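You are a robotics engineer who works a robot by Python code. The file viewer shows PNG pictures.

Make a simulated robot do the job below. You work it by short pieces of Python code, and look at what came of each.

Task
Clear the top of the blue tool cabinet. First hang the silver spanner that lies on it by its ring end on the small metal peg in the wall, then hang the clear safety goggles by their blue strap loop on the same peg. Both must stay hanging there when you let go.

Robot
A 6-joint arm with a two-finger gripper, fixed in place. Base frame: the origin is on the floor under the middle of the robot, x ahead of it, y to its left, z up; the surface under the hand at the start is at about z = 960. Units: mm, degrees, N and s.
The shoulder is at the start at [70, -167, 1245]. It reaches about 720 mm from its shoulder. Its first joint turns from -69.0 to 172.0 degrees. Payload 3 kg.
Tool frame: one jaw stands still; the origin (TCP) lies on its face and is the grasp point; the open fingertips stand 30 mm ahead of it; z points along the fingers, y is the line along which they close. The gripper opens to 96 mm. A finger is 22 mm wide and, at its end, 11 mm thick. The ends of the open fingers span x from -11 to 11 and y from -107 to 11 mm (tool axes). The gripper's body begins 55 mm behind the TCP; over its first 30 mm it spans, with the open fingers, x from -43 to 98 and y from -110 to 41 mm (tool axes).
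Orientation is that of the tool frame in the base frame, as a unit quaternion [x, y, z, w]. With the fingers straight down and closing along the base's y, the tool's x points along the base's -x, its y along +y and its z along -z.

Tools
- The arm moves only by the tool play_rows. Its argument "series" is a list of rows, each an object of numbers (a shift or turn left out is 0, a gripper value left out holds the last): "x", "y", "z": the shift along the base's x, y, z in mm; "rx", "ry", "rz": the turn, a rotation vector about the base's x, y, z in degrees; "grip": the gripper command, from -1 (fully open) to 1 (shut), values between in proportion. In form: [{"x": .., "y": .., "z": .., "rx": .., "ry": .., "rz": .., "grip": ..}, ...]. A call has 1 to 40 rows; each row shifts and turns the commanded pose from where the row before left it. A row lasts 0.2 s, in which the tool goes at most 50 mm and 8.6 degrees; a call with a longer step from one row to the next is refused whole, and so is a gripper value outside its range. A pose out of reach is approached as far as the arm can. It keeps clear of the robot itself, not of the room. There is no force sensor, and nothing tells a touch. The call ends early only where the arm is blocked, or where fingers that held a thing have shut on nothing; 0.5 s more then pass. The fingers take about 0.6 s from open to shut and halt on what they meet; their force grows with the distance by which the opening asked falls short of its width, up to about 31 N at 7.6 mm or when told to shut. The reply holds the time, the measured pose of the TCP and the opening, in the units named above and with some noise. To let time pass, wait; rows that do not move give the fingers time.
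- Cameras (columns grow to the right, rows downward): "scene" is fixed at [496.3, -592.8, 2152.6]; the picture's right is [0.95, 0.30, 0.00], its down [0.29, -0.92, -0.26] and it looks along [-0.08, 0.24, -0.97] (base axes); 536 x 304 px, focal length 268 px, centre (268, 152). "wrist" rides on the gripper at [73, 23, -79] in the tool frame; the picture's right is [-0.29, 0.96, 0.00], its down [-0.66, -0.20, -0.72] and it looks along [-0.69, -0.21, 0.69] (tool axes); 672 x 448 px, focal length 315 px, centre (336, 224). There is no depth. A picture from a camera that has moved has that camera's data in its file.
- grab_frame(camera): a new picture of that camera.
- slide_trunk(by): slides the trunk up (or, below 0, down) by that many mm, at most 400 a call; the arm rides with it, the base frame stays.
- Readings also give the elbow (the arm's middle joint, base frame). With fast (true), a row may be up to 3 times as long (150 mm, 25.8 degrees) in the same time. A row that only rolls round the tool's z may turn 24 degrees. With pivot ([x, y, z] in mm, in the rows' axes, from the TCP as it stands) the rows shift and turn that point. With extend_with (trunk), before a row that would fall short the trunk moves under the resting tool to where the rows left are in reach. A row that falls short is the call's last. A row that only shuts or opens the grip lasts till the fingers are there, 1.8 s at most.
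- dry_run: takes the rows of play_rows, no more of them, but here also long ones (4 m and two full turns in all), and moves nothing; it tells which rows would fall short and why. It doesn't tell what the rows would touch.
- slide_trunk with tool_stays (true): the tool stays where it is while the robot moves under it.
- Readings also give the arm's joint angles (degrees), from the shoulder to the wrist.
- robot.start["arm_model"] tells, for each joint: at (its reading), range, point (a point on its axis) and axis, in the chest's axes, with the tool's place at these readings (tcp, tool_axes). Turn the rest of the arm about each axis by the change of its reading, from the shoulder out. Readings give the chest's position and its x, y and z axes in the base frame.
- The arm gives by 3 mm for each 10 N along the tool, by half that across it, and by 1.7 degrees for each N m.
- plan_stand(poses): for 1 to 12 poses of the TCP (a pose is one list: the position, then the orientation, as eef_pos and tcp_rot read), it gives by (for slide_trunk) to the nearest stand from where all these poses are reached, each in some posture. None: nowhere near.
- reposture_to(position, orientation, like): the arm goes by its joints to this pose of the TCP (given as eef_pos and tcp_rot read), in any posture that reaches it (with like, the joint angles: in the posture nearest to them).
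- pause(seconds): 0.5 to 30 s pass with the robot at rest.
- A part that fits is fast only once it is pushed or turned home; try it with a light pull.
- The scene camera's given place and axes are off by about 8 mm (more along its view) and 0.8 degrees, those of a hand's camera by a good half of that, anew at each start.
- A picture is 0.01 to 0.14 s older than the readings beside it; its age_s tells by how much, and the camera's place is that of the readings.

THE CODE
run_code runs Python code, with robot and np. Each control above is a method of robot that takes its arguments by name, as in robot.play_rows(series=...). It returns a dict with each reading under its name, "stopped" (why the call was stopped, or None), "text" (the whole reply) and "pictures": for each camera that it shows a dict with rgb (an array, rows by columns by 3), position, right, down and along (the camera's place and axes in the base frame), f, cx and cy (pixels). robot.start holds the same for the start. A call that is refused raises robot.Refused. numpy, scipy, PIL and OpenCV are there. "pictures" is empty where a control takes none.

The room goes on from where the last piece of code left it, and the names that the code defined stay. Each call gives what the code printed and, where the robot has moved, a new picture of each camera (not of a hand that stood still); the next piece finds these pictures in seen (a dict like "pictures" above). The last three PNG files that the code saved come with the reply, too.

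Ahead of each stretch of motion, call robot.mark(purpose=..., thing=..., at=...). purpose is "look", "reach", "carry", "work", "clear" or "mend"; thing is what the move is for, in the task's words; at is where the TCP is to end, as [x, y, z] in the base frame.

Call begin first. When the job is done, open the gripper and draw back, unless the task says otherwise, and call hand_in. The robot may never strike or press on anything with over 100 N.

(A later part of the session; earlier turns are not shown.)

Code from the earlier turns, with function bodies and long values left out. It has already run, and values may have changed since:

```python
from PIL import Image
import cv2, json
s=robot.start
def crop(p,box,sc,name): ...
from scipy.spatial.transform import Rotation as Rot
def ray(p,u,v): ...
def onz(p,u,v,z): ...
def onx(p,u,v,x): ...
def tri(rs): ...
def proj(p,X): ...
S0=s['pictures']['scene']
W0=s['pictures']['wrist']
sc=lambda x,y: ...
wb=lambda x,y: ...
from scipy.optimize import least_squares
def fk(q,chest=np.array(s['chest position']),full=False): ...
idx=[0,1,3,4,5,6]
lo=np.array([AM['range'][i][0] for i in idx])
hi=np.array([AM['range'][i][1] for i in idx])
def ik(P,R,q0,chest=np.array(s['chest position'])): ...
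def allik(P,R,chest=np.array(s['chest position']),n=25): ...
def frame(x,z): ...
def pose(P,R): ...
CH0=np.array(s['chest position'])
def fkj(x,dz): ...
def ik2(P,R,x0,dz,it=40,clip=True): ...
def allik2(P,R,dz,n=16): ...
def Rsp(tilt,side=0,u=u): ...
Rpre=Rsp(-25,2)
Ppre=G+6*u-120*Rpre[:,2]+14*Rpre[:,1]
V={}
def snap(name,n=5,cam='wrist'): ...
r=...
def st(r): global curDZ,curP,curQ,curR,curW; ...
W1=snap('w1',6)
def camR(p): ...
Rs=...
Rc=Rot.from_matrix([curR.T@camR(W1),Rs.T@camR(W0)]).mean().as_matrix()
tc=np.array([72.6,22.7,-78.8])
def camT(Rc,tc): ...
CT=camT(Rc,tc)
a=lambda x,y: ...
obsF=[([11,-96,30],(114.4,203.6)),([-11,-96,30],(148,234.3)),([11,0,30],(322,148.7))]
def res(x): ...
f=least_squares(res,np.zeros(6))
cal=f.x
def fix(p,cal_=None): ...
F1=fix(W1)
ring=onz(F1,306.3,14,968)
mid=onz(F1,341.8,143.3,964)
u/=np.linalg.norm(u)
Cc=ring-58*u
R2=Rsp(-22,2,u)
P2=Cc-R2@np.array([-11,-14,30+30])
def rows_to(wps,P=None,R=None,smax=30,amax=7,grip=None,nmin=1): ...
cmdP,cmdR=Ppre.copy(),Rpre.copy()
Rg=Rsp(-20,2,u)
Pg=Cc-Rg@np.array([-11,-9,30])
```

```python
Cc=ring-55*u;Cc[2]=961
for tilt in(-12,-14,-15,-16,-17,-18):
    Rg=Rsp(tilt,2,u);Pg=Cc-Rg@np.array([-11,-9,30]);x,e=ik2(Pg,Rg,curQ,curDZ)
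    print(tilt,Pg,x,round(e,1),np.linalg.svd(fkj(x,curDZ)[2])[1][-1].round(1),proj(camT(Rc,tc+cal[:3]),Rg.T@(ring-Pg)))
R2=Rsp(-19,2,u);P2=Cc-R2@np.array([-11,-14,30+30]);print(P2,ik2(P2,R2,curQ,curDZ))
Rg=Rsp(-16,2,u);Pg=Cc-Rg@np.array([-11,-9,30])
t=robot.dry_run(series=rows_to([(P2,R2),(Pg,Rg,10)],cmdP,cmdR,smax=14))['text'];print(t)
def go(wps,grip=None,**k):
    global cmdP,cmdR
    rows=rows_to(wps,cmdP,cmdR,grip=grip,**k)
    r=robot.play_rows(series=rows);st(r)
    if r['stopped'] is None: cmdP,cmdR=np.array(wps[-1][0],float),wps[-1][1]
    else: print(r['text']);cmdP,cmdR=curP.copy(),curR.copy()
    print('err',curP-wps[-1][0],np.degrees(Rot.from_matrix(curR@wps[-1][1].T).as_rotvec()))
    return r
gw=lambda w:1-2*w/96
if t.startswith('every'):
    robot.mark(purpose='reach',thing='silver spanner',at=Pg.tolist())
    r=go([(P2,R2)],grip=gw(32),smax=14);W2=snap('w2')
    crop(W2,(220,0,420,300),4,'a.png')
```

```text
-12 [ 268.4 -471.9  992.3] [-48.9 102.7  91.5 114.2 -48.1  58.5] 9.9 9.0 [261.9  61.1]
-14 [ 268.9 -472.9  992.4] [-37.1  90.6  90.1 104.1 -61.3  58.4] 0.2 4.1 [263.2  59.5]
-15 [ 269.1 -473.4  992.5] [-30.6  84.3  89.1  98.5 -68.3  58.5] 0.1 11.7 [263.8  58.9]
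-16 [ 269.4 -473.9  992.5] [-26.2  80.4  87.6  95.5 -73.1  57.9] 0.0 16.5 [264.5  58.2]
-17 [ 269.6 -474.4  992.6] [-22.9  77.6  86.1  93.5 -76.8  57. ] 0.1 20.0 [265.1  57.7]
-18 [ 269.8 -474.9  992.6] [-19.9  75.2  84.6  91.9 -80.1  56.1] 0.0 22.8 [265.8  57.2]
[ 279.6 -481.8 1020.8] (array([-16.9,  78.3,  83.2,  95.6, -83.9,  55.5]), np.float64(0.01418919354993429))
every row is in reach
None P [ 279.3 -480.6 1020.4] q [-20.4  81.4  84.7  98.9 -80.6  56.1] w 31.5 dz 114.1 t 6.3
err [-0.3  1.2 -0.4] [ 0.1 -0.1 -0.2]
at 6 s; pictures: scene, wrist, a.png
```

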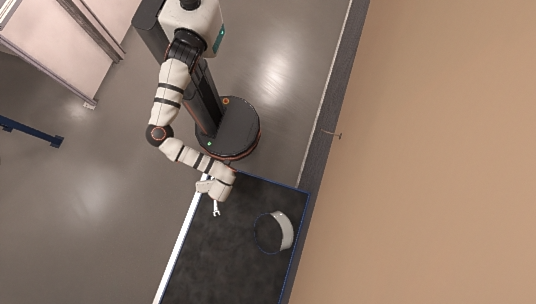

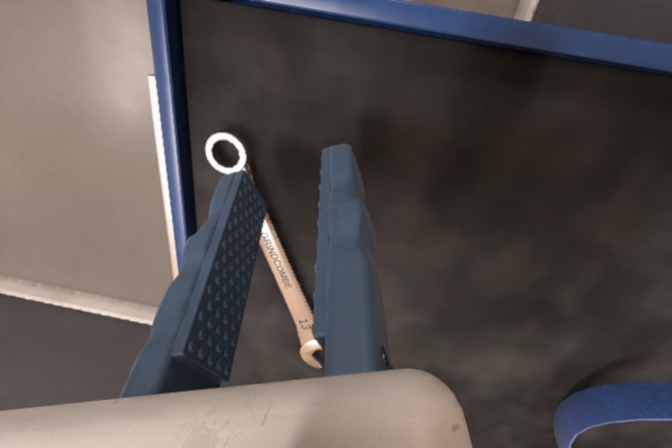

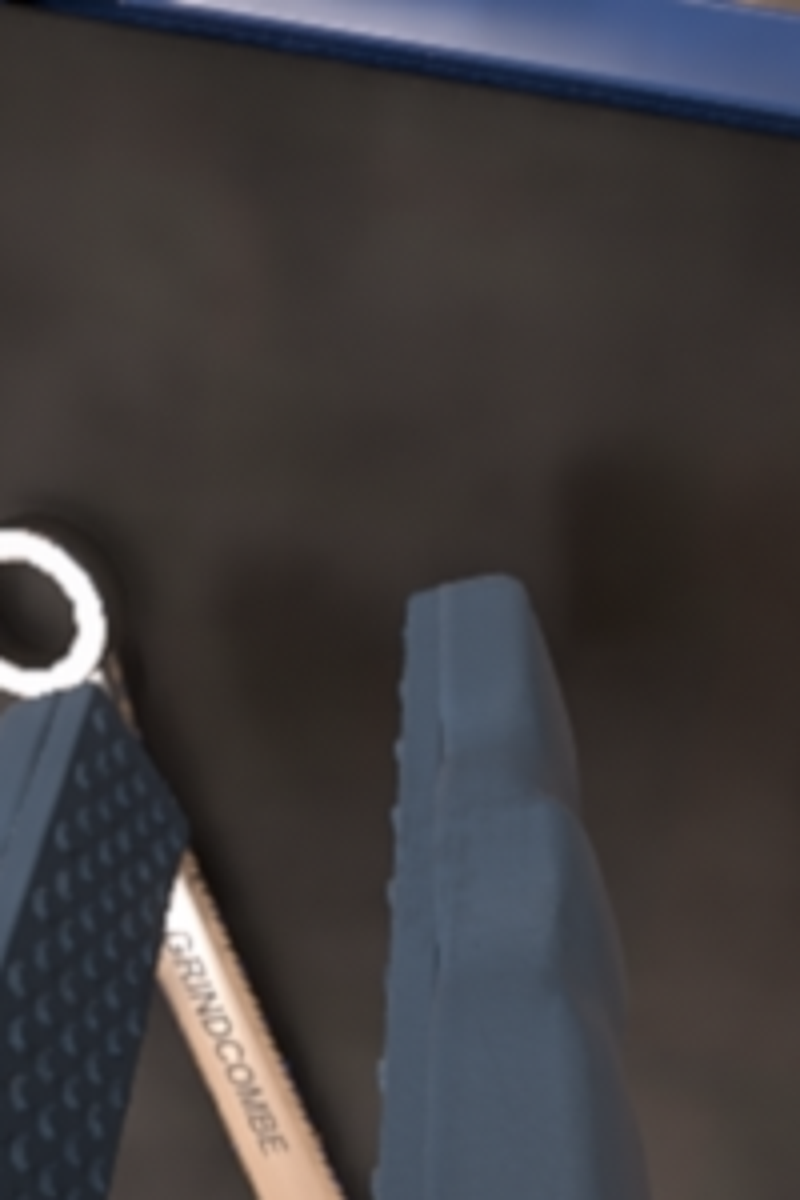

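```python
S2=snap('s2',6,'scene');W2b=snap('w2b')
print(np.abs(W2b['rgb'].astype(int)-W2['rgb']).max())
im=np.concatenate([V['s0']['rgb'][150:270,180:320],S2['rgb'][150:270,180:320]],1);crop(im,(0,0,280,120),5,'a.png')
F2=fix(W2b)
def ortho(p,z,x0=170,x1=470,y0=-660,y1=-390,k=3):
    xs,ys=np.meshgrid(np.arange(x0,x1,1/k),np.arange(y1,y0,-1/k))
    uv=proj(p,np.c_[xs.ravel(),ys.ravel(),np.full(xs.size,z)]).reshape(*xs.shape,2).astype(np.float32)
    return cv2.remap(p['rgb'],uv[...,0]-.5,uv[...,1]-.5,cv2.INTER_CUBIC)
g=lambda im:(255*(im/255)**.6).astype(np.uint8)
Image.fromarray(g(np.concatenate([ortho(F1,960),ortho(F2,960)],1))).save('b.png')
crop(W2b,(190,120,350,380),5,'c.png')
```

```text
5
at 6 s; pictures: a.png, b.png, c.png
```

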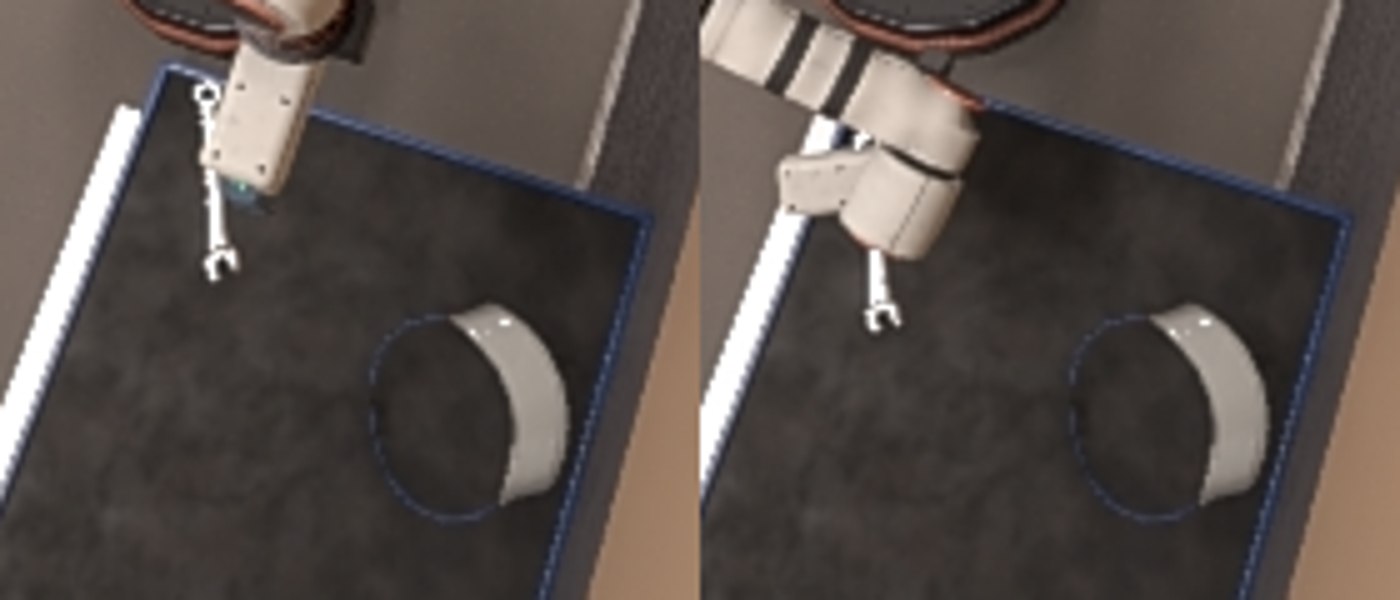

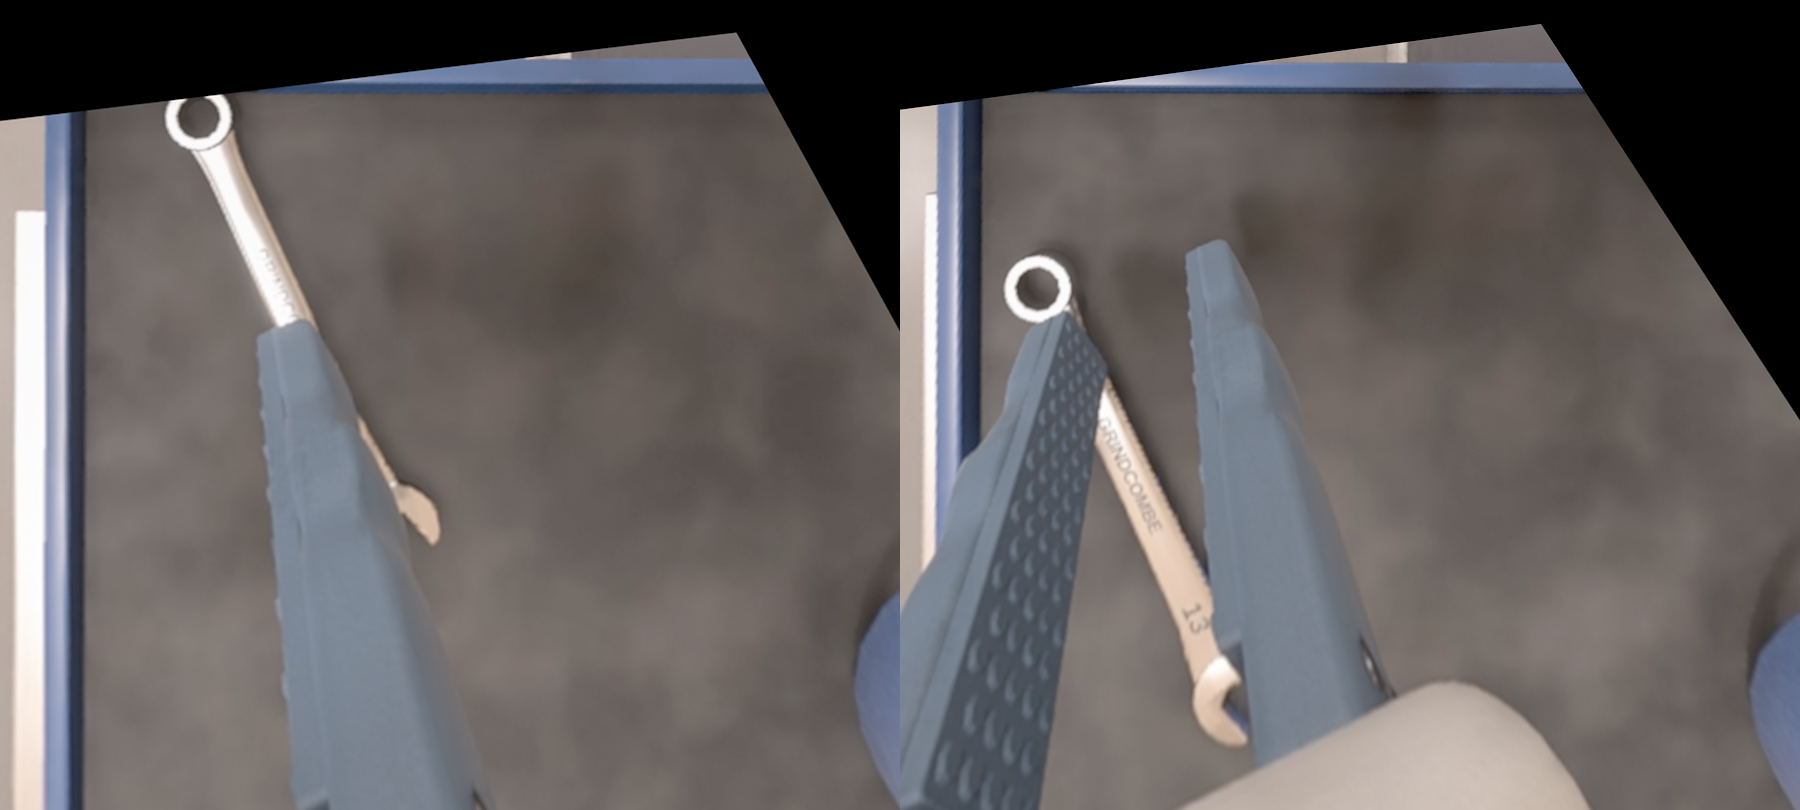

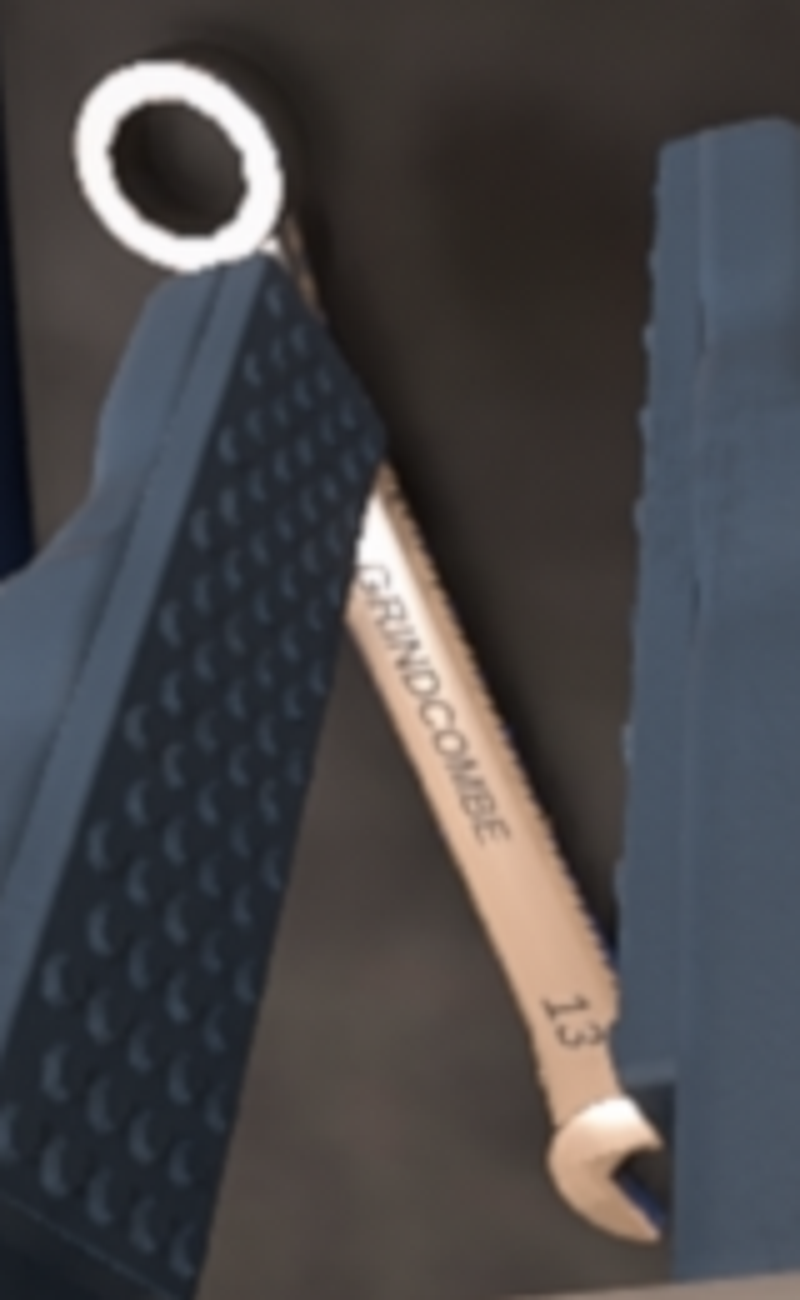

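```python
c=lambda x,y:(190+x/5,120+y/5)
obsF=[([11,-96,30],(114.4,203.6)),([-11,-96,30],(148,234.3)),([11,0,30],(322,148.7)),([11,-32,30],c(270,252)),([-11,-32,30],c(388,440))]
def res(x):
    C=camT(Rot.from_rotvec(np.radians(x[3:6])).as_matrix()@Rc,tc+x[:3])
    o=[]
    for X,uv in obsF:
        X=np.array(X,float);X[0]*=1+x[6]/11;X[1]+=x[7]*(1 if X[1]==0 else -1)
        o.append((proj(C,X)-uv)/.5)
    return np.r_[np.concatenate(o),x[:3]/4,x[3:6]/.35,x[6]/.5,x[7]/.5]
f=least_squares(res,np.zeros(8));print(f.x*10,f.fun);cal=f.x[:6]
F0,F1,F2=fix(V['w0']),fix(W1),fix(W2b)
# mat height from texture
def hp(im):
    x=np.log(im.astype(np.float32).mean(2)+2);return cv2.GaussianBlur(x,(0,0),2)-cv2.GaussianBlur(x,(0,0),12)
for z in range(948,975,2):
    A,B=[hp(ortho(p,z,335,440,-600,-500,2))[20:-20,20:-20] for p in(F1,F2)]
    print(z,round(np.corrcoef(A.ravel(),B.ravel())[0,1],3),end='; ')
print()
for z in range(948,975,2):
    A,B=[hp(ortho(p,z,390,445,-570,-470,2))[14:-14,14:-14] for p in(F0,F1)]
    print(z,round(np.corrcoef(A.ravel(),B.ravel())[0,1],3),end='; ')
Image.fromarray(g(np.concatenate([ortho(p,960,350,660,-730,-390,2) for p in(F0,F1,F2)],1))).save('a.png')
Image.fromarray(g(ortho(F2,964,180,320,-650,-460,6))).save('b.png')
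for z in (955,960,965):
  print()
  for p in(F1,F2):
    o=ortho(p,z,185,215,-520,-440,5).astype(float);pr=(o[...,2]-o[...,0]).mean(0)/(o.sum(2).mean(0));print(z,185+np.argmin(np.diff(pr)[30:])/5+6,end=' ')
```

```text
[-1.1 23.2 60.7  0.8  1.  -2.3 -2.5  4.7] [-0.2  0.1  0.6  1.   0.1  1.2 -0.2 -1.3 -0.2 -1.1 -0.   0.6  1.5  0.2
  0.3 -0.7 -0.5  0.9]
948 0.692; 950 0.767; 952 0.832; 954 0.879; 956 0.904; 958 0.906; 960 0.877; 962 0.817; 964 0.734; 966 0.643; 968 0.548; 970 0.443; 972 0.341; 974 0.254; 
948 0.819; 950 0.828; 952 0.819; 954 0.793; 956 0.754; 958 0.705; 960 0.648; 962 0.586; 964 0.526; 966 0.468; 968 0.413; 970 0.36; 972 0.31; 974 0.255; 
955 195.2 955 193.2 
960 197.6 960 196.2 
965 199.8 965 199.2
at 6 s; pictures: a.png, b.png
```

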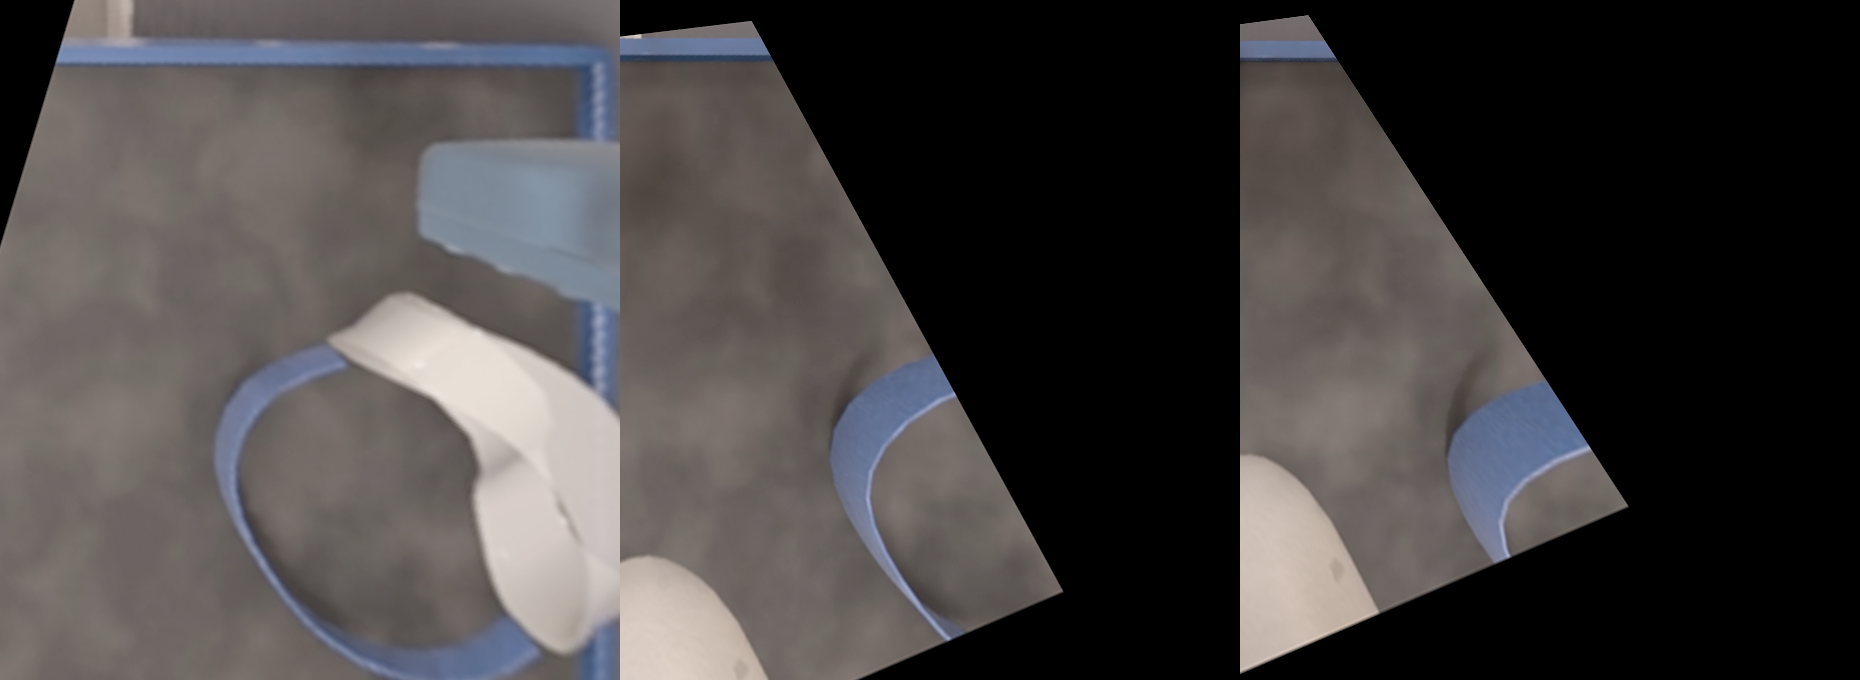

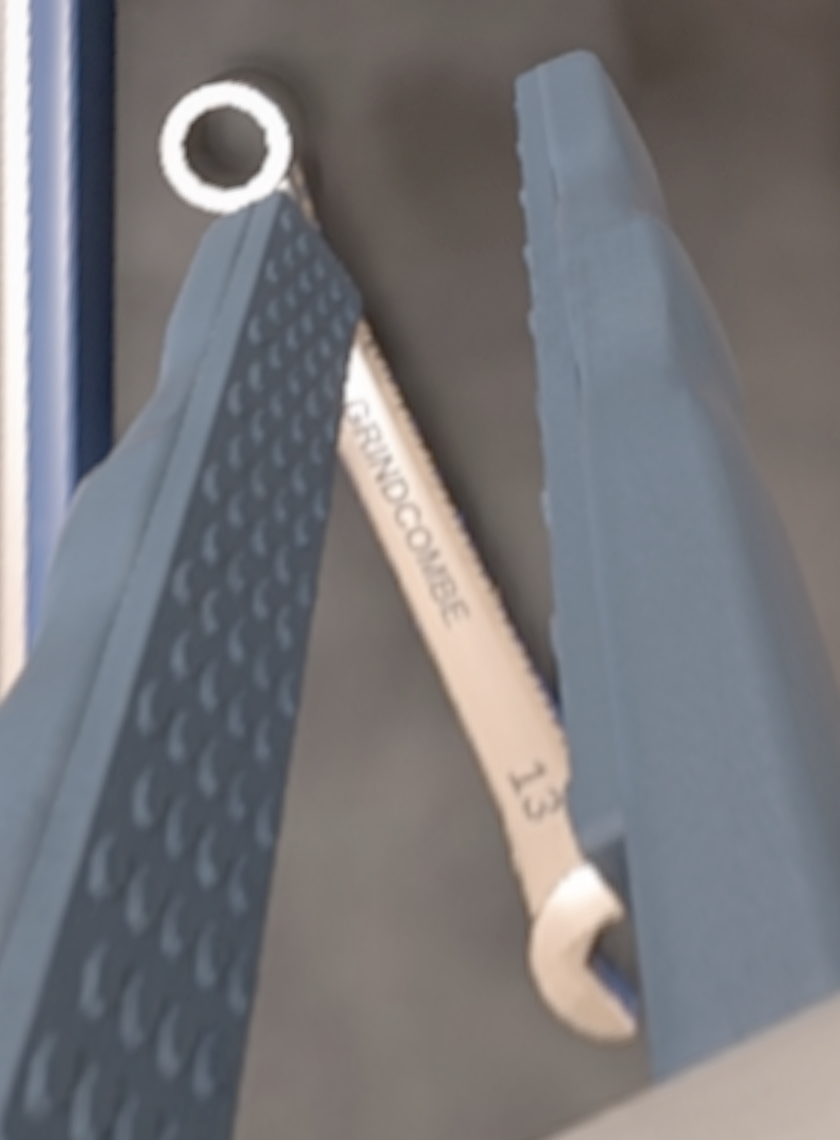

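```python
ob=lambda x,y:np.array([180+x/6,-460-y/6,964.])
ring=ob(227,147);m1=ob(424,516);m2=ob(535,795)
u=m1-m2;u/=np.linalg.norm(u);print(ring,m1,u*1000,(ring-m2)/np.linalg.norm(ring-m2)*1000)
o=ortho(F2,964,180,320,-650,-460,6).astype(float).mean(2)
E=[]
for y in range(470,700,20):
    xs=np.where(o[y,300:560]>115)[0]+300;E.append((y,xs.min(),xs.max()))
E=np.array(E);k=np.polyfit(E[:,0],E[:,1:].mean(1),1);print(k*100,(E[:,2]-E[:,1])/6*.92, np.polyval(k,147))
u=np.array([-k[0],1,0]);u/=np.linalg.norm(u);m1=ob(np.polyval(k,520),520);print(u*1000)
Cc=m1+u*((ring-m1)@u-54);Cc[2]=960;print(Cc)
for side in(0,2):
 for tilt in(0,-3,-6,-8,-10,-12,-14):
    Rg=Rsp(tilt,side,u);Pg=Cc-Rg@np.array([-11,-9,30]);o=[]
    for h in(0,15,60):
        x,e=ik2(Pg+[0,0,h],Rg,curQ,curDZ);o+=[x.round(),round(e,1)]
    print(side,tilt,Pg,*o,proj(camT(Rc,tc+cal[:3]),Rg.T@(ring-Pg)))
```

```text
[ 217.8 -484.5  964. ] [ 250.7 -546.   964. ] [-369.7  929.2    0. ] [-429.3  903.2    0. ]
[   46.8 17027.9] [12.1 12.1 12.4 12.3 12.6 12.6 12.6 12.9 13.2 13.3 13.  13.5] 239.11442307692317
[-424.1  905.6    0. ]
[ 242.4 -532.6  960. ]
0 0 [ 245.9 -518.8  990. ] [-40.  80.  97.  77. -52.  72.] 82.5 [-47.  97. 100.  94. -48.  73.] 93.5 [-39. 100. 102.  97. -58.  76.] 111.9 [252.7  78.3]
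0 -3 [ 246.5 -520.3  990.5] [-37.  80.  94.  81. -55.  67.] 69.5 [-38.  87.  94.  85. -52.  69.] 63.4 [-39. 100.  99. 101. -58.  71.] 104.2 [254.2  74.2]
0 -6 [ 247.2 -521.7  991. ] [-31.  77.  90.  83. -62.  62.] 50.2 [-36.  83.  92.  87. -56.  64.] 68.1 [-49. 112.  89. 117. -46.  60.] 86.5 [255.8  70.8]
0 -8 [ 247.7 -522.7  991.2] [-25.  74.  85.  85. -70.  56.] 31.6 [-31.  80.  89.  88. -63.  61.] 56.0 [-16.  74.  92.  82. -83.  65.] 87.4 [257.   68.8]
0 -10 [ 248.2 -523.7  991.5] [-41.  91.  83. 107. -55.  49.] 17.0 [-26.  78.  86.  88. -69.  57.] 42.9 [-27.  89.  87.  98. -66.  57.] 64.9 [258.2  67.1]
0 -12 [ 248.6 -524.7  991.6] [-46.  96.  78. 119. -55.  41.] 0.3 [-28.  82.  81.  97. -69.  51.] 23.7 [-27.  88.  87.  99. -68.  56.] 67.6 [259.5  65.6]
0 -14 [ 249.1 -525.7  991.8] [-28.  82.  76. 101. -71.  45.] 0.0 [-42.  95.  76. 118. -61.  40.] 2.2 [-25.  86.  85.  99. -72.  54.] 63.2 [260.9  64.4]
2 0 [ 246.8 -518.4  989.7] [-39.  79.  97.  76. -55.  72.] 76.6 [-48.  99. 100.  93. -47.  75.] 86.9 [-37.  98. 103.  96. -62.  76.] 106.7 [252.3  78.4]
2 -3 [ 247.5 -519.8  990.2] [-35.  79.  94.  79. -59.  68.] 63.0 [-38.  86.  95.  83. -54.  70.] 62.7 [-38.  99. 100. 100. -61.  72.] 100.0 [253.8  74.3]
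2 -6 [ 248.2 -521.3  990.7] [-44.  94.  90. 101. -52.  60.] 44.1 [-35.  82.  92.  85. -60.  65.] 64.9 [-42. 104.  96. 106. -55.  68.] 91.0 [255.5  70.9]
2 -8 [ 248.7 -522.3  990.9] [-28.  78.  84.  88. -68.  56.] 21.8 [-29.  79.  89.  86. -67.  61.] 50.8 [-14.  73.  92.  80. -86.  66.] 82.1 [256.7  68.9]
2 -10 [ 249.1 -523.3  991.1] [-50.  99.  81. 118. -51.  46.] 6.1 [-21.  75.  84.  86. -76.  56.] 31.3 [-26.  88.  90.  94. -68.  61.] 68.7 [257.9  67.2]
2 -12 [ 249.6 -524.3  991.3] [-33.  86.  80. 102. -66.  48.] 0.1 [-38.  91.  82. 106. -62.  50.] 15.5 [-27.  89.  87.  98. -69.  57.] 62.5 [259.2  65.7]
2 -14 [ 250.1 -525.3  991.4] [-23.  78.  76.  94. -75.  47.] 0.0 [-37.  92.  78. 111. -65.  45.] 0.1 [-26.  87.  85.  99. -72.  55.] 59.5 [260.5  64.5]
at 6 s; pictures: none, as the robot has not moved
```

```python
Rg=Rsp(-16,1.5,u);Pg=Cc-Rg@np.array([-11,-9,30]);P3=Pg-13*Rg[:,2]+2*Rg[:,1]
print(ik2(P3,Rg,curQ,curDZ),ik2(Pg,Rg,curQ,curDZ))
t=robot.dry_run(series=rows_to([(P3,Rg),(Pg,Rg,7)],cmdP,cmdR,smax=14))['text'];print(t)
if t.startswith('every'):
    robot.mark(purpose='reach',thing='silver spanner',at=Pg.tolist())
    r=go([(P3,Rg)],grip=gw(25),smax=14);W3=snap('w3');F3=fix(W3)
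    Image.fromarray(g(np.concatenate([ortho(p,964,180,320,-650,-460,6) for p in(F2,F3)],1))).save('b.png')
```

```text
(array([-17.7,  76.6,  73.2,  93.3, -81.4,  44.8]), np.float64(0.02594056932534556)) (array([-16.8,  73.9,  72.6,  90.5, -81.5,  44.5]), np.float64(0.019525144823834273))
every row is in reach
None P [ 253.4 -529.1 1003.6] q [-19.5  77.9  74.3  95.  -80.2  45.5] w 24.7 dz 114.4 t 7.4
err [-0.5 -0.5 -0.5] [ 0.3  0.  -0.2]
at 7 s; pictures: scene, wrist, b.png
```

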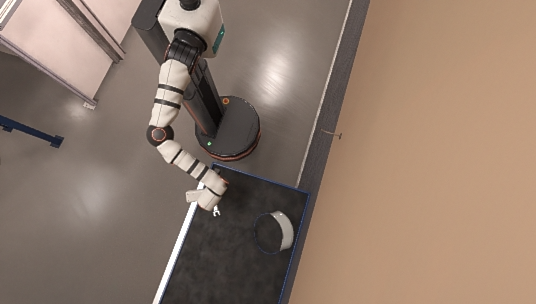

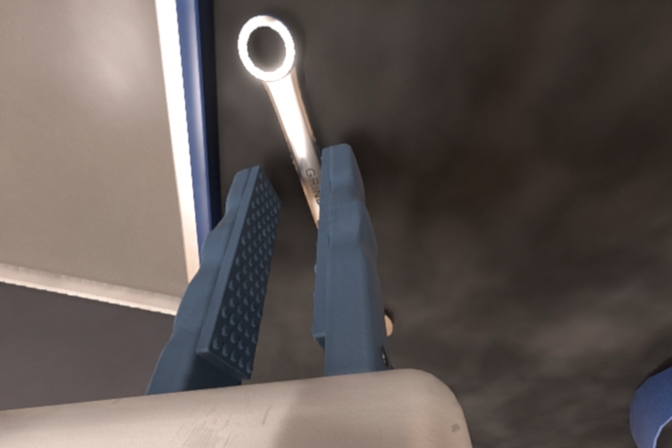

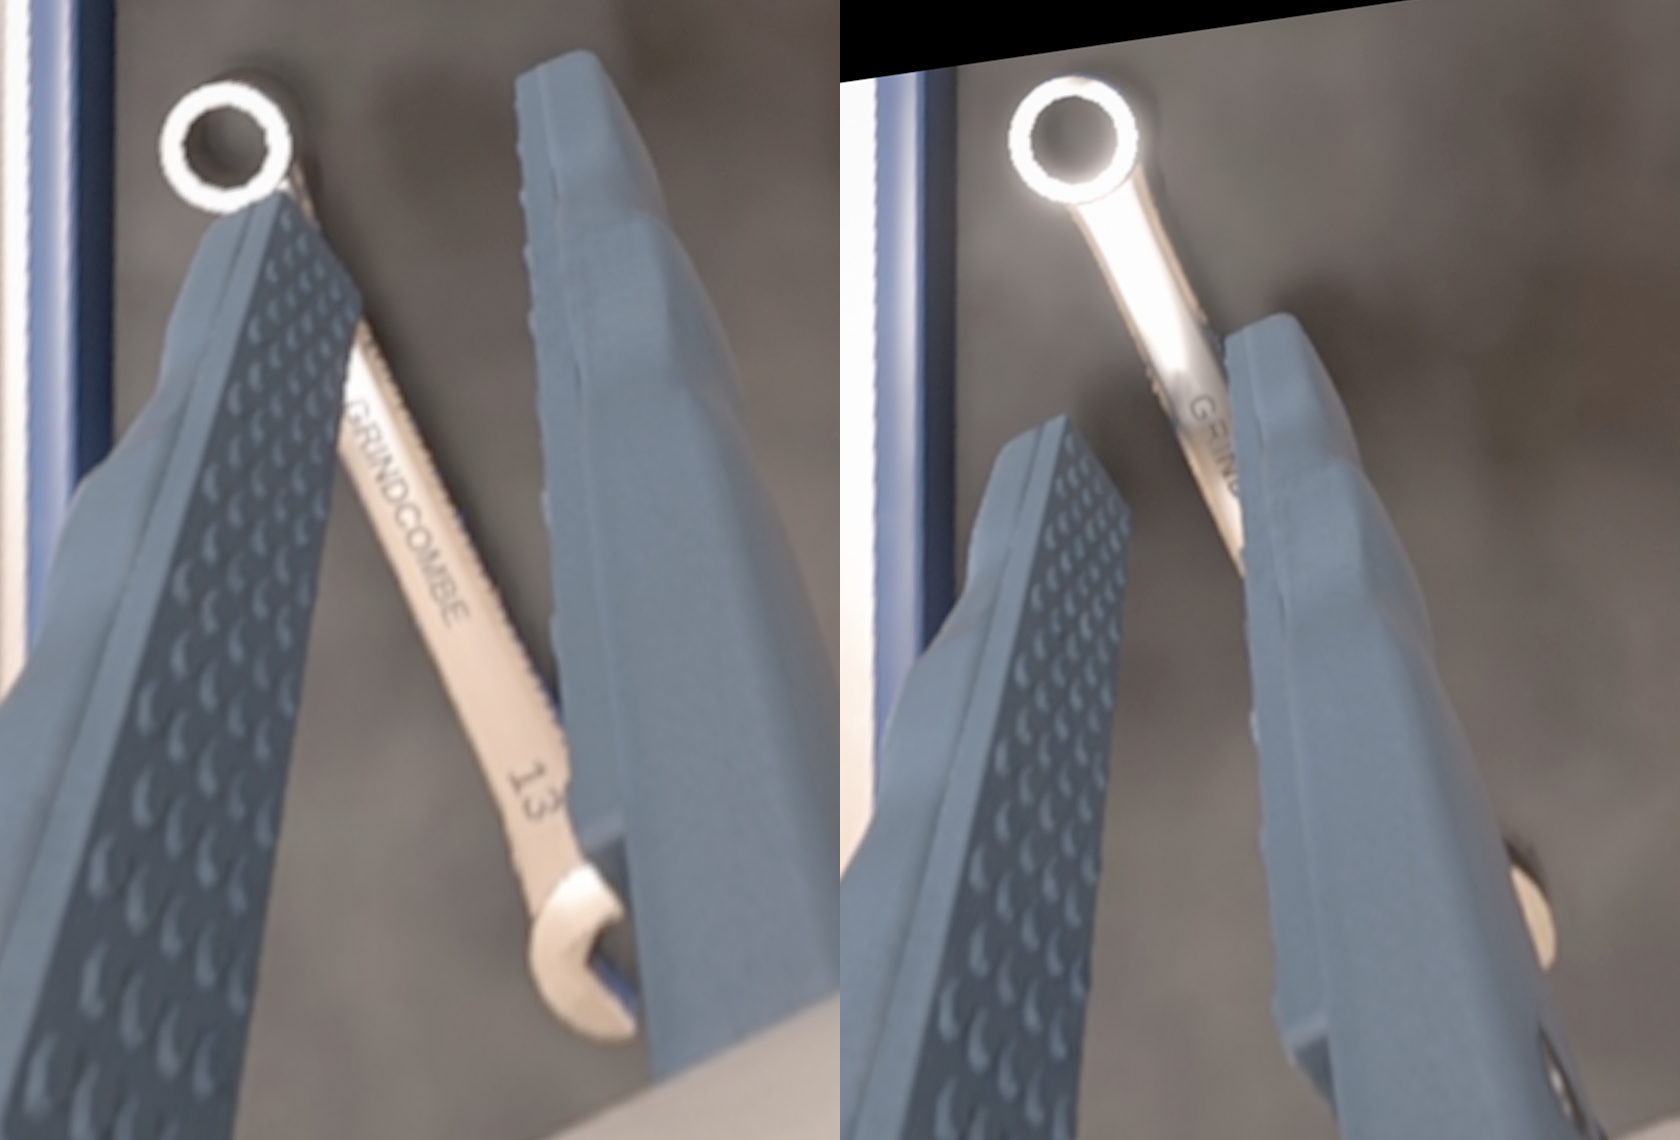

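```python
def rr(p,X):d=X-p['position'];return p['position'],d/np.linalg.norm(d)
ringX,e=tri([rr(F2,ob(227,147)),rr(F3,ob(1074-840,139))]);print('ring',ringX,e)
GX,e=tri([rr(F2,ob(357,412)),rr(F3,ob(1202-840,406))]);print('G',GX,e)
for z in range(950,970,1):
    A,B=[hp(ortho(p,z,335,430,-600,-530,2))[20:-20,20:-20] for p in(F3,F2)]
    A2,B2=[hp(ortho(p,z,345,440,-600,-530,2))[20:-20,20:-20] for p in(F3,F1)]
    print(z,round(np.corrcoef(A.ravel(),B.ravel())[0,1],3),round(np.corrcoef(A2.ravel(),B2.ravel())[0,1],3),end='; ')
print()
print(F3['P'],curP,cmdP,F2['P'],P2)
for X in([-11,0,30],[-11,11,30],[-11,-25,30]):print(F3['P']+F3['R']@X)
print(F3['R'].T@(GX-F3['P']),F3['R'].T@(ringX-F3['P']))
```

```text
ring [ 220.3 -482.7  969.1] [0.2, 0.2]
G [ 240.9 -525.8  968.3] [0.0, 0.0]
950 0.187 -0.301; 951 0.146 -0.311; 952 0.095 -0.307; 953 0.033 -0.296; 954 -0.026 -0.277; 955 -0.081 -0.254; 956 -0.128 -0.223; 957 -0.169 -0.192; 958 -0.195 -0.161; 959 -0.203 -0.129; 960 -0.195 -0.103; 961 -0.171 -0.077; 962 -0.141 -0.054; 963 -0.108 -0.032; 964 -0.073 -0.015; 965 -0.037 -0.001; 966 -0.003 0.007; 967 0.028 0.008; 968 0.05 0.008; 969 0.062 0.006; 
[ 253.6 -528.7 1003.3] [ 253.4 -529.1 1003.6] [ 253.9 -528.6 1004.1] [ 278.6 -481.5 1021. ] [ 279.6 -481.8 1020.8]
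[ 253.7 -531.   971.4]
[ 263.7 -526.4  971.1]
[ 231.1 -541.6  972.1]
[-2.2 -9.4 36.1] [43.9 -9.8 48.7]
at 7 s; pictures: none, as the robot has not moved
```

```python
def hv(x):return np.clip(128+x*1500,0,255).astype(np.uint8)
Image.fromarray(np.concatenate([hv(hp(ortho(p,960,190,450,-700,-420,2))) for p in(F1,F2,F3)],1)).save('a.png')
for reg in((345,420,-670,-590),(200,245,-680,-600)):
  for pa,pb,n in((F1,F2,'12'),(F2,F3,'23'),(F1,F3,'13')):
    cs=[]
    zs=np.arange(948,974,.5)
    for z in zs:
        A,B=[hp(ortho(p,z,*reg,2))[16:-16,16:-16] for p in(pa,pb)];cs.append(np.corrcoef(A.ravel(),B.ravel())[0,1])
    print(reg,n,zs[np.argmax(cs)],round(max(cs),2))
```

```text
(345, 420, -670, -590) 12 957.5 0.37
(345, 420, -670, -590) 23 957.5 0.35
(345, 420, -670, -590) 13 956.5 0.96
(200, 245, -680, -600) 12 948.0 0.12
(200, 245, -680, -600) 23 959.0 0.69
(200, 245, -680, -600) 13 950.0 0.14
at 7 s; pictures: a.png
```

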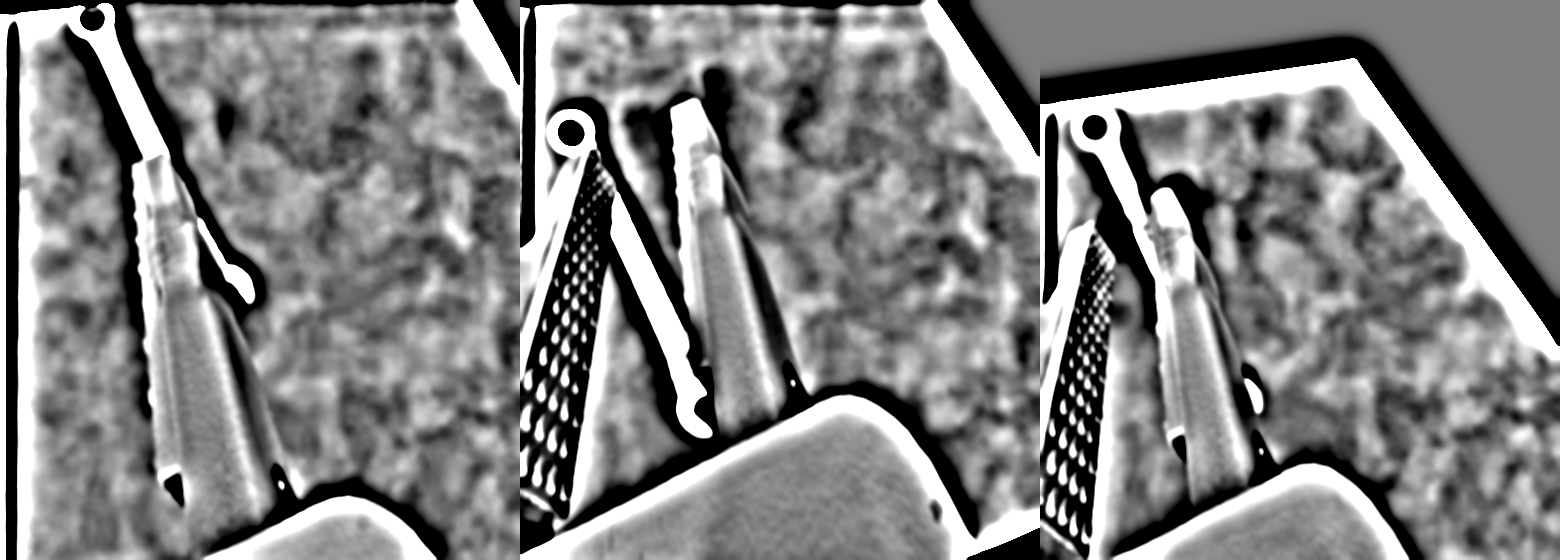

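```python
rows=rows_to([(Pg,Rg,7)],cmdP,cmdR)+[{}]+[dict(grip=1)]
rows[-2]=dict(x=0)
r=robot.play_rows(series=rows);st(r);cmdP,cmdR=Pg.copy(),Rg.copy();print(curP-Pg)
W4=snap('w4');F4=fix(W4);crop(W4,(220,10,400,260),4,'a.png')
```

```text
None P [ 251.  -526.1  992.1] q [-18.1  74.9  73.8  91.5 -80.8  45.5] w 12.2 dz 114.5 t 8.7
[0.7 0.3 0.5]
at 9 s; pictures: scene, wrist, a.png
```

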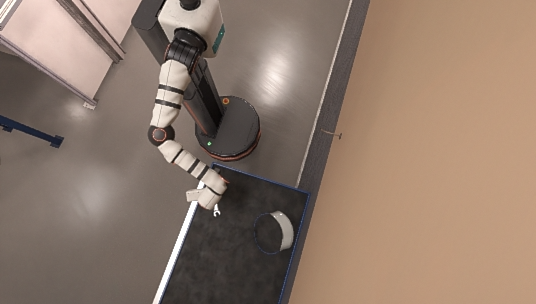

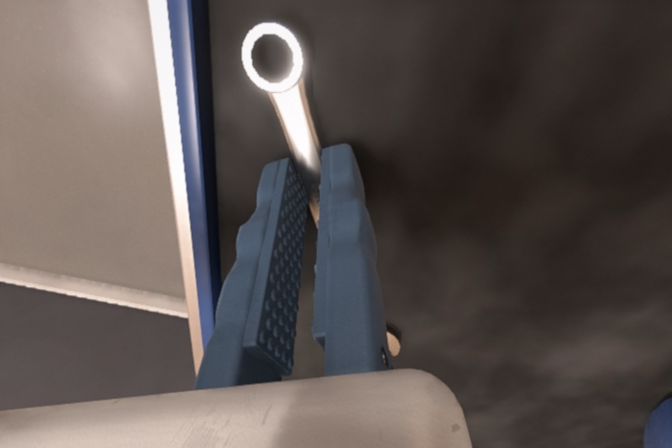

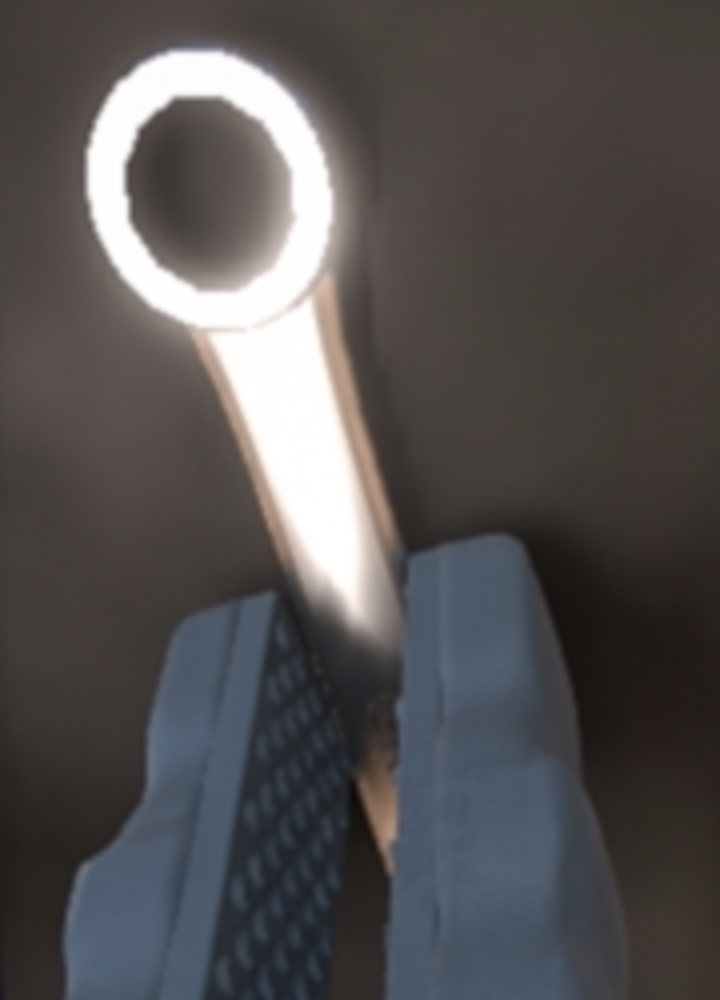

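```python
F0=fix(V['w0'])
pb=tri([ray(S0,*sc(902,157)),ray(F0,*wb(335,412))]);pe=tri([ray(S0,*sc(815,135)),ray(F0,*wb(510,205))]);pt=tri([ray(S0,312+207/24,120+215/24),ray(F0,*wb(657,287))]);print(pb,pe,pt)
pb,pe,pt=pb[0],pe[0],pt[0]
rT=F4['R'].T@(onz(F4,220+210/4,10+192/4,968.5)-F4['P']);nT=np.array([-np.sin(np.radians(16)),0,np.cos(np.radians(16))]);print(rT);rC=rT+4*nT
def hang(X,pitch,roll=0,yaw=0):
    # pitch: ring normal below horizontal
    a=np.radians(pitch-16);R=frame([0,0,1],[np.cos(a),0,-np.sin(a)])
    R=Rot.from_euler('z',yaw,degrees=True).as_matrix()@Rot.from_rotvec(R@nT*np.radians(roll)).as_matrix()@R
    return np.array(X)-R@rC,R
dt=(pt-pe)/np.linalg.norm(pt-pe)
seq=[(pt+45*dt,30),(pt,30),(pe,20),(pe+[12,0,0],8),(pb-[14,0,0],3)]
for dz in(114,50,0,-50):
 for roll,yaw in((0,0),(-15,0),(15,0),(0,8),(0,-8)):
  for x in allik2(*hang(*seq[0],roll,yaw),dz,24):
    xs=[];ok=True;sv=[]
    for X,pi in seq:
        x,e=ik2(*hang(X,pi,roll,yaw),x,dz);xs.append(x.round());ok&=e<.5;sv.append(np.linalg.svd(fkj(x,dz)[2])[1][-1])
    if ok:print(dz,roll,yaw,xs[0],xs[-1],round(min(sv)),round(min((np.array(xs)-lo).min(),(hi-np.array(xs)).min())))
```

```text
(array([ 644. , -253.3, 1299.6]), [0.8, 0.8]) (array([ 594.5, -252.3, 1296.4]), [0.7, 0.7]) (array([ 573.9, -253.9, 1311.9]), [1.6, 1.6])
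[43.6 -5.7 37.3]
114 15 0 [  18.    8.  138.    0.  -81. -159.] [  16.    3.   95.  -23.  -10. -140.] 11 6
50 0 0 [   1.   91.  139.   19.  -50. -102.] [-51. 145.  97. -34. -70.  -4.] 24 2
50 15 0 [  35.    7.  137.    1.  -96. -161.] [  23.    2.  105.   -9.  -25. -155.] 37 7
0 0 0 [  42.   67.  120. -126.   71.   29.] [  29.   39.  102. -158.   26.   18.] 38 6
0 0 0 [  8. 104. 137.  31. -46. -98.] [-41. 143. 100. -34. -62.  -7.] 33 4
0 -15 0 [  38.   75.  114. -115.   60.   11.] [  29.   42.   96. -137.   21.  -14.] 24 20
0 -15 0 [  16.   91.  135.   42.  -49. -132.] [-40. 138.  96. -44. -57. -16.] 20 9
0 15 0 [  48.    6.  133.    1. -105. -162.] [  29.    2.  108.   -6.  -35. -158.] 41 8
0 0 8 [  34.   79.  114. -110.   53.   21.] [  28.   38.   92. -120.   18.  -19.] 19 30
0 0 8 [  19.   83.  136.   46.  -51. -128.] [-41. 139.  94. -48. -57.   4.] 11 8
-50 0 0 [  57.   55.  114. -129.   86.   19.] [  36.   39.  102. -153.   34.   14.] 50 11
-50 0 0 [ 13. 119. 133.  42. -37. -94.] [-33. 142. 101. -33. -55.  -8.] 45 5
-50 -15 0 [  56.   60.  109. -120.   79.    1.] [  37.   42.   96. -137.   29.  -13.] 37 25
-50 -15 0 [ 14. 126. 107. -80.  21.  15.] [-31. 138.  96. -44. -48. -16.] 15 9
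-50 -15 0 [  17.  112.  131.   51.  -35. -122.] [-31. 138.  96. -44. -48. -16.] 30 9
-50 15 0 [  60.    5.  126.    1. -111. -164.] [  37.    2.  109.   -5.  -44. -160.] 47 4
-50 0 8 [  53.   62.  108. -115.   75.   13.] [  36.   40.   94. -127.   26.   -9.] 32 33
-50 0 8 [ 14. 121. 107. -76.  20.  20.] [-33. 139.  94. -49. -49.   5.] 18 8
-50 0 8 [  17.  109.  131.   54.  -33. -114.] [-33. 139.  94. -49. -49.   5.] 20 8
at 9 s; pictures: none, as the robot has not moved
```

```python
fG=np.array([.84,.54,0]);fG/=np.linalg.norm(fG);nG=np.array([0,0,1.]);tG=np.cross(fG,nG);cG=np.array([530,-638,972.])
def gog(phi,tilt):
    p=np.radians(phi);out=-fG*np.cos(p)-tG*np.sin(p);tan=tG*np.cos(p)-fG*np.sin(p);a=np.radians(tilt)
    R=frame(tan,-nG*np.cos(a)+tan*np.sin(a));return cG+70*out-R[:,2]*22,R
Bg=np.c_[fG,nG,tG];Bh=np.c_[[0,0,-1.],[-1,0,0],[0,1,0]];M=Bh@Bg.T
for dz in(0,-50,-100):
  for phi,tilt in((20,40),(20,50),(35,35),(35,45)):
    P,R=gog(phi,tilt);Ph=np.array([598,-253,1303])+M@(P-(cG-70*fG))
    print(dz,phi,tilt,allik2(P,R,dz,24),'|',allik2(Ph,M@R,dz,24))
Ph,Rh=hang(*seq[0],-8,3)
print(Ph,allik2(Ph,Rh,114,30))
for x in allik2(Ph,Rh,114,30):
    for dz in range(114,-60,-20):
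        x,e=ik2(Ph,Rh,x,dz);print(dz,x.round(),round(e),round(np.linalg.svd(fkj(x,dz)[2])[1][-1]))
```

```text
0 20 40 [[48, 39, 35, -6, -63, -127]] | [[-35, 132, 96, 91, 60, 135], [41, 41, 70, -61, 51, -143], [37, 51, 95, 110, -40, 65]]
0 20 50 [[37, 38, 45, -13, -61, -117]] | [[50, 37, 55, -57, 66, -153], [46, 47, 79, 123, -56, 49], [-46, 136, 82, 86, 75, 144]]
0 35 35 [] | [[-37, 133, 101, 107, 65, 135], [29, 54, 100, 114, -23, 74], [33, 40, 77, -51, 37, -139], [-40, 132, 74, -87, -64, -17]]
0 35 45 [[55, 33, 22, -25, -65, -105]] | [[39, 36, 64, -44, 51, -150], [-51, 136, 60, -84, -78, -10], [36, 51, 84, 137, -40, 49], [-47, 137, 89, 100, 79, 144]]
-50 20 40 [[-63, 131, 62, 96, -35, -87], [50, 41, 43, -4, -72, -130]] | [[-28, 133, 94, 89, 55, 142], [50, 41, 67, -68, 54, -135], [46, 49, 94, 101, -46, 75]]
-50 20 50 [[38, 41, 53, -10, -69, -121], [-61, 126, 71, 65, -39, -61]] | [[-40, 137, 80, 84, 72, 151], [58, 37, 53, -62, 67, -146], [54, 46, 79, 116, -58, 58]]
-50 35 35 [[72, 36, 12, -21, -70, -116], [77, 36, 4, -24, -66, -115]] | [[-28, 133, 101, 105, 58, 139], [41, 42, 75, -60, 38, -127], [36, 51, 101, 97, -28, 91]]
-50 35 45 [[55, 35, 35, -22, -75, -112]] | [[-39, 136, 89, 99, 73, 148], [46, 37, 64, -50, 51, -141], [43, 50, 87, 126, -39, 62]]
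-100 20 40 [[-53, 130, 64, 96, -42, -92], [-60, 127, 34, -55, 46, 50], [55, 42, 45, -5, -79, -134]] | [[-24, 136, 91, 87, 52, 150], [61, 39, 63, -75, 58, -128], [57, 44, 91, 93, -53, 81]]
-100 20 50 [[-55, 128, 46, -79, 41, 73], [-50, 124, 74, 67, -45, -70], [43, 43, 57, -9, -76, -126]] | [[-35, 138, 77, 82, 69, 158], [68, 36, 48, -69, 70, -141], [64, 43, 76, 108, -62, 65]]
-100 35 35 [[75, 36, 19, -21, -78, -121], [-66, 140, 45, 124, -54, -97]] | [[-23, 135, 99, 105, 53, 145], [50, 42, 72, -70, 42, -117], [46, 47, 99, 87, -36, 100]]
-100 35 45 [[-66, 135, 31, -61, 55, 73], [-60, 137, 62, 97, -51, -74], [59, 36, 39, -22, -81, -117]] | [[-33, 137, 88, 97, 68, 154], [55, 37, 62, -58, 52, -133], [51, 48, 87, 114, -42, 74]]
[ 489.2 -272.  1308.7] []
at 9 s; pictures: none, as the robot has not moved
```

```python
def track(wps,x,dz,P=None,R=None,n=6,show=True):
    P=cmdP if P is None else P;R=cmdR if R is None else R
    for w in wps:
        rv=Rot.from_matrix(w[1]@R.T).as_rotvec();sv=[];es=[]
        for t in np.linspace(0,1,n+1)[1:]:
            x,e=ik2(P+(np.array(w[0])-P)*t,Rot.from_rotvec(rv*t).as_matrix()@R,x,dz);sv.append(np.linalg.svd(fkj(x,dz)[2])[1][-1]);es.append(e)
        if show:print(np.array(w[0]),x.round(),'err',round(max(es),1),'sv',round(min(sv)))
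        P,R=np.array(w[0],float),w[1]
    return x
Pl1=Pg+[6,-3,22];Rl1=Rsp(-17.5,2.5,u);Pl2=Pg+[35,5,80];Rl2=Rsp(-21,5,u)
xl=track([(Pl1,Rl1),(Pl2,Rl2)],curQ,curDZ)
print(robot.dry_run(series=rows_to([(Pl1,Rl1,11),(Pl2,Rl2,22)],cmdP,cmdR))['text'])
for Pm,yaw in(([470,-340,1305],8),([480,-330,1305],8),([460,-370,1300],10),([480,-340,1305],12)):
    Rm=hang(pt,30,-8,yaw)[1];print(Pm,yaw)
    for x in allik2(Pm,Rm,114,30):
        if x[1]<90:continue
        print(' from',x);sv=[]
        for dz in np.linspace(114,-50,9):
            x,e=ik2(np.array(Pm,float),Rm,x,dz);sv.append((round(e),round(np.linalg.svd(fkj(x,dz)[2])[1][-1])))
        print(' ',x.round(),sv);track([(Ph,Rh)],x,-50,np.array(Pm,float),Rm)
    print([proj(camT(Rc,tc+cal[:3]),Rm.T@(X-Pm)) for X in(pt,pe,pb)])
```

```text
[ 256.3 -529.4 1013.6] [-12.  74.  71.  90. -87.  45.] err 0.0 sv 21
[ 285.3 -521.4 1071.6] [   7.   69.   69.   80. -108.   48.] err 0.0 sv 21
every row is in reach
[470, -340, 1305] 8
[array([196.6,  40.7]), array([220.1,  45.7]), array([242. ,  -4.4])]
[480, -330, 1305] 8
[array([207.3,  50.9]), array([230.3,  54.8]), array([251.9,   2.1])]
[460, -370, 1300] 10
[array([158.9,  20.6]), array([187. ,  27.6]), array([213.3, -19.3])]
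[480, -340, 1305] 12
[array([205.3,  44.5]), array([230.4,  48.9]), array([256.4,  -2.9])]
at 9 s; pictures: scene, wrist
```

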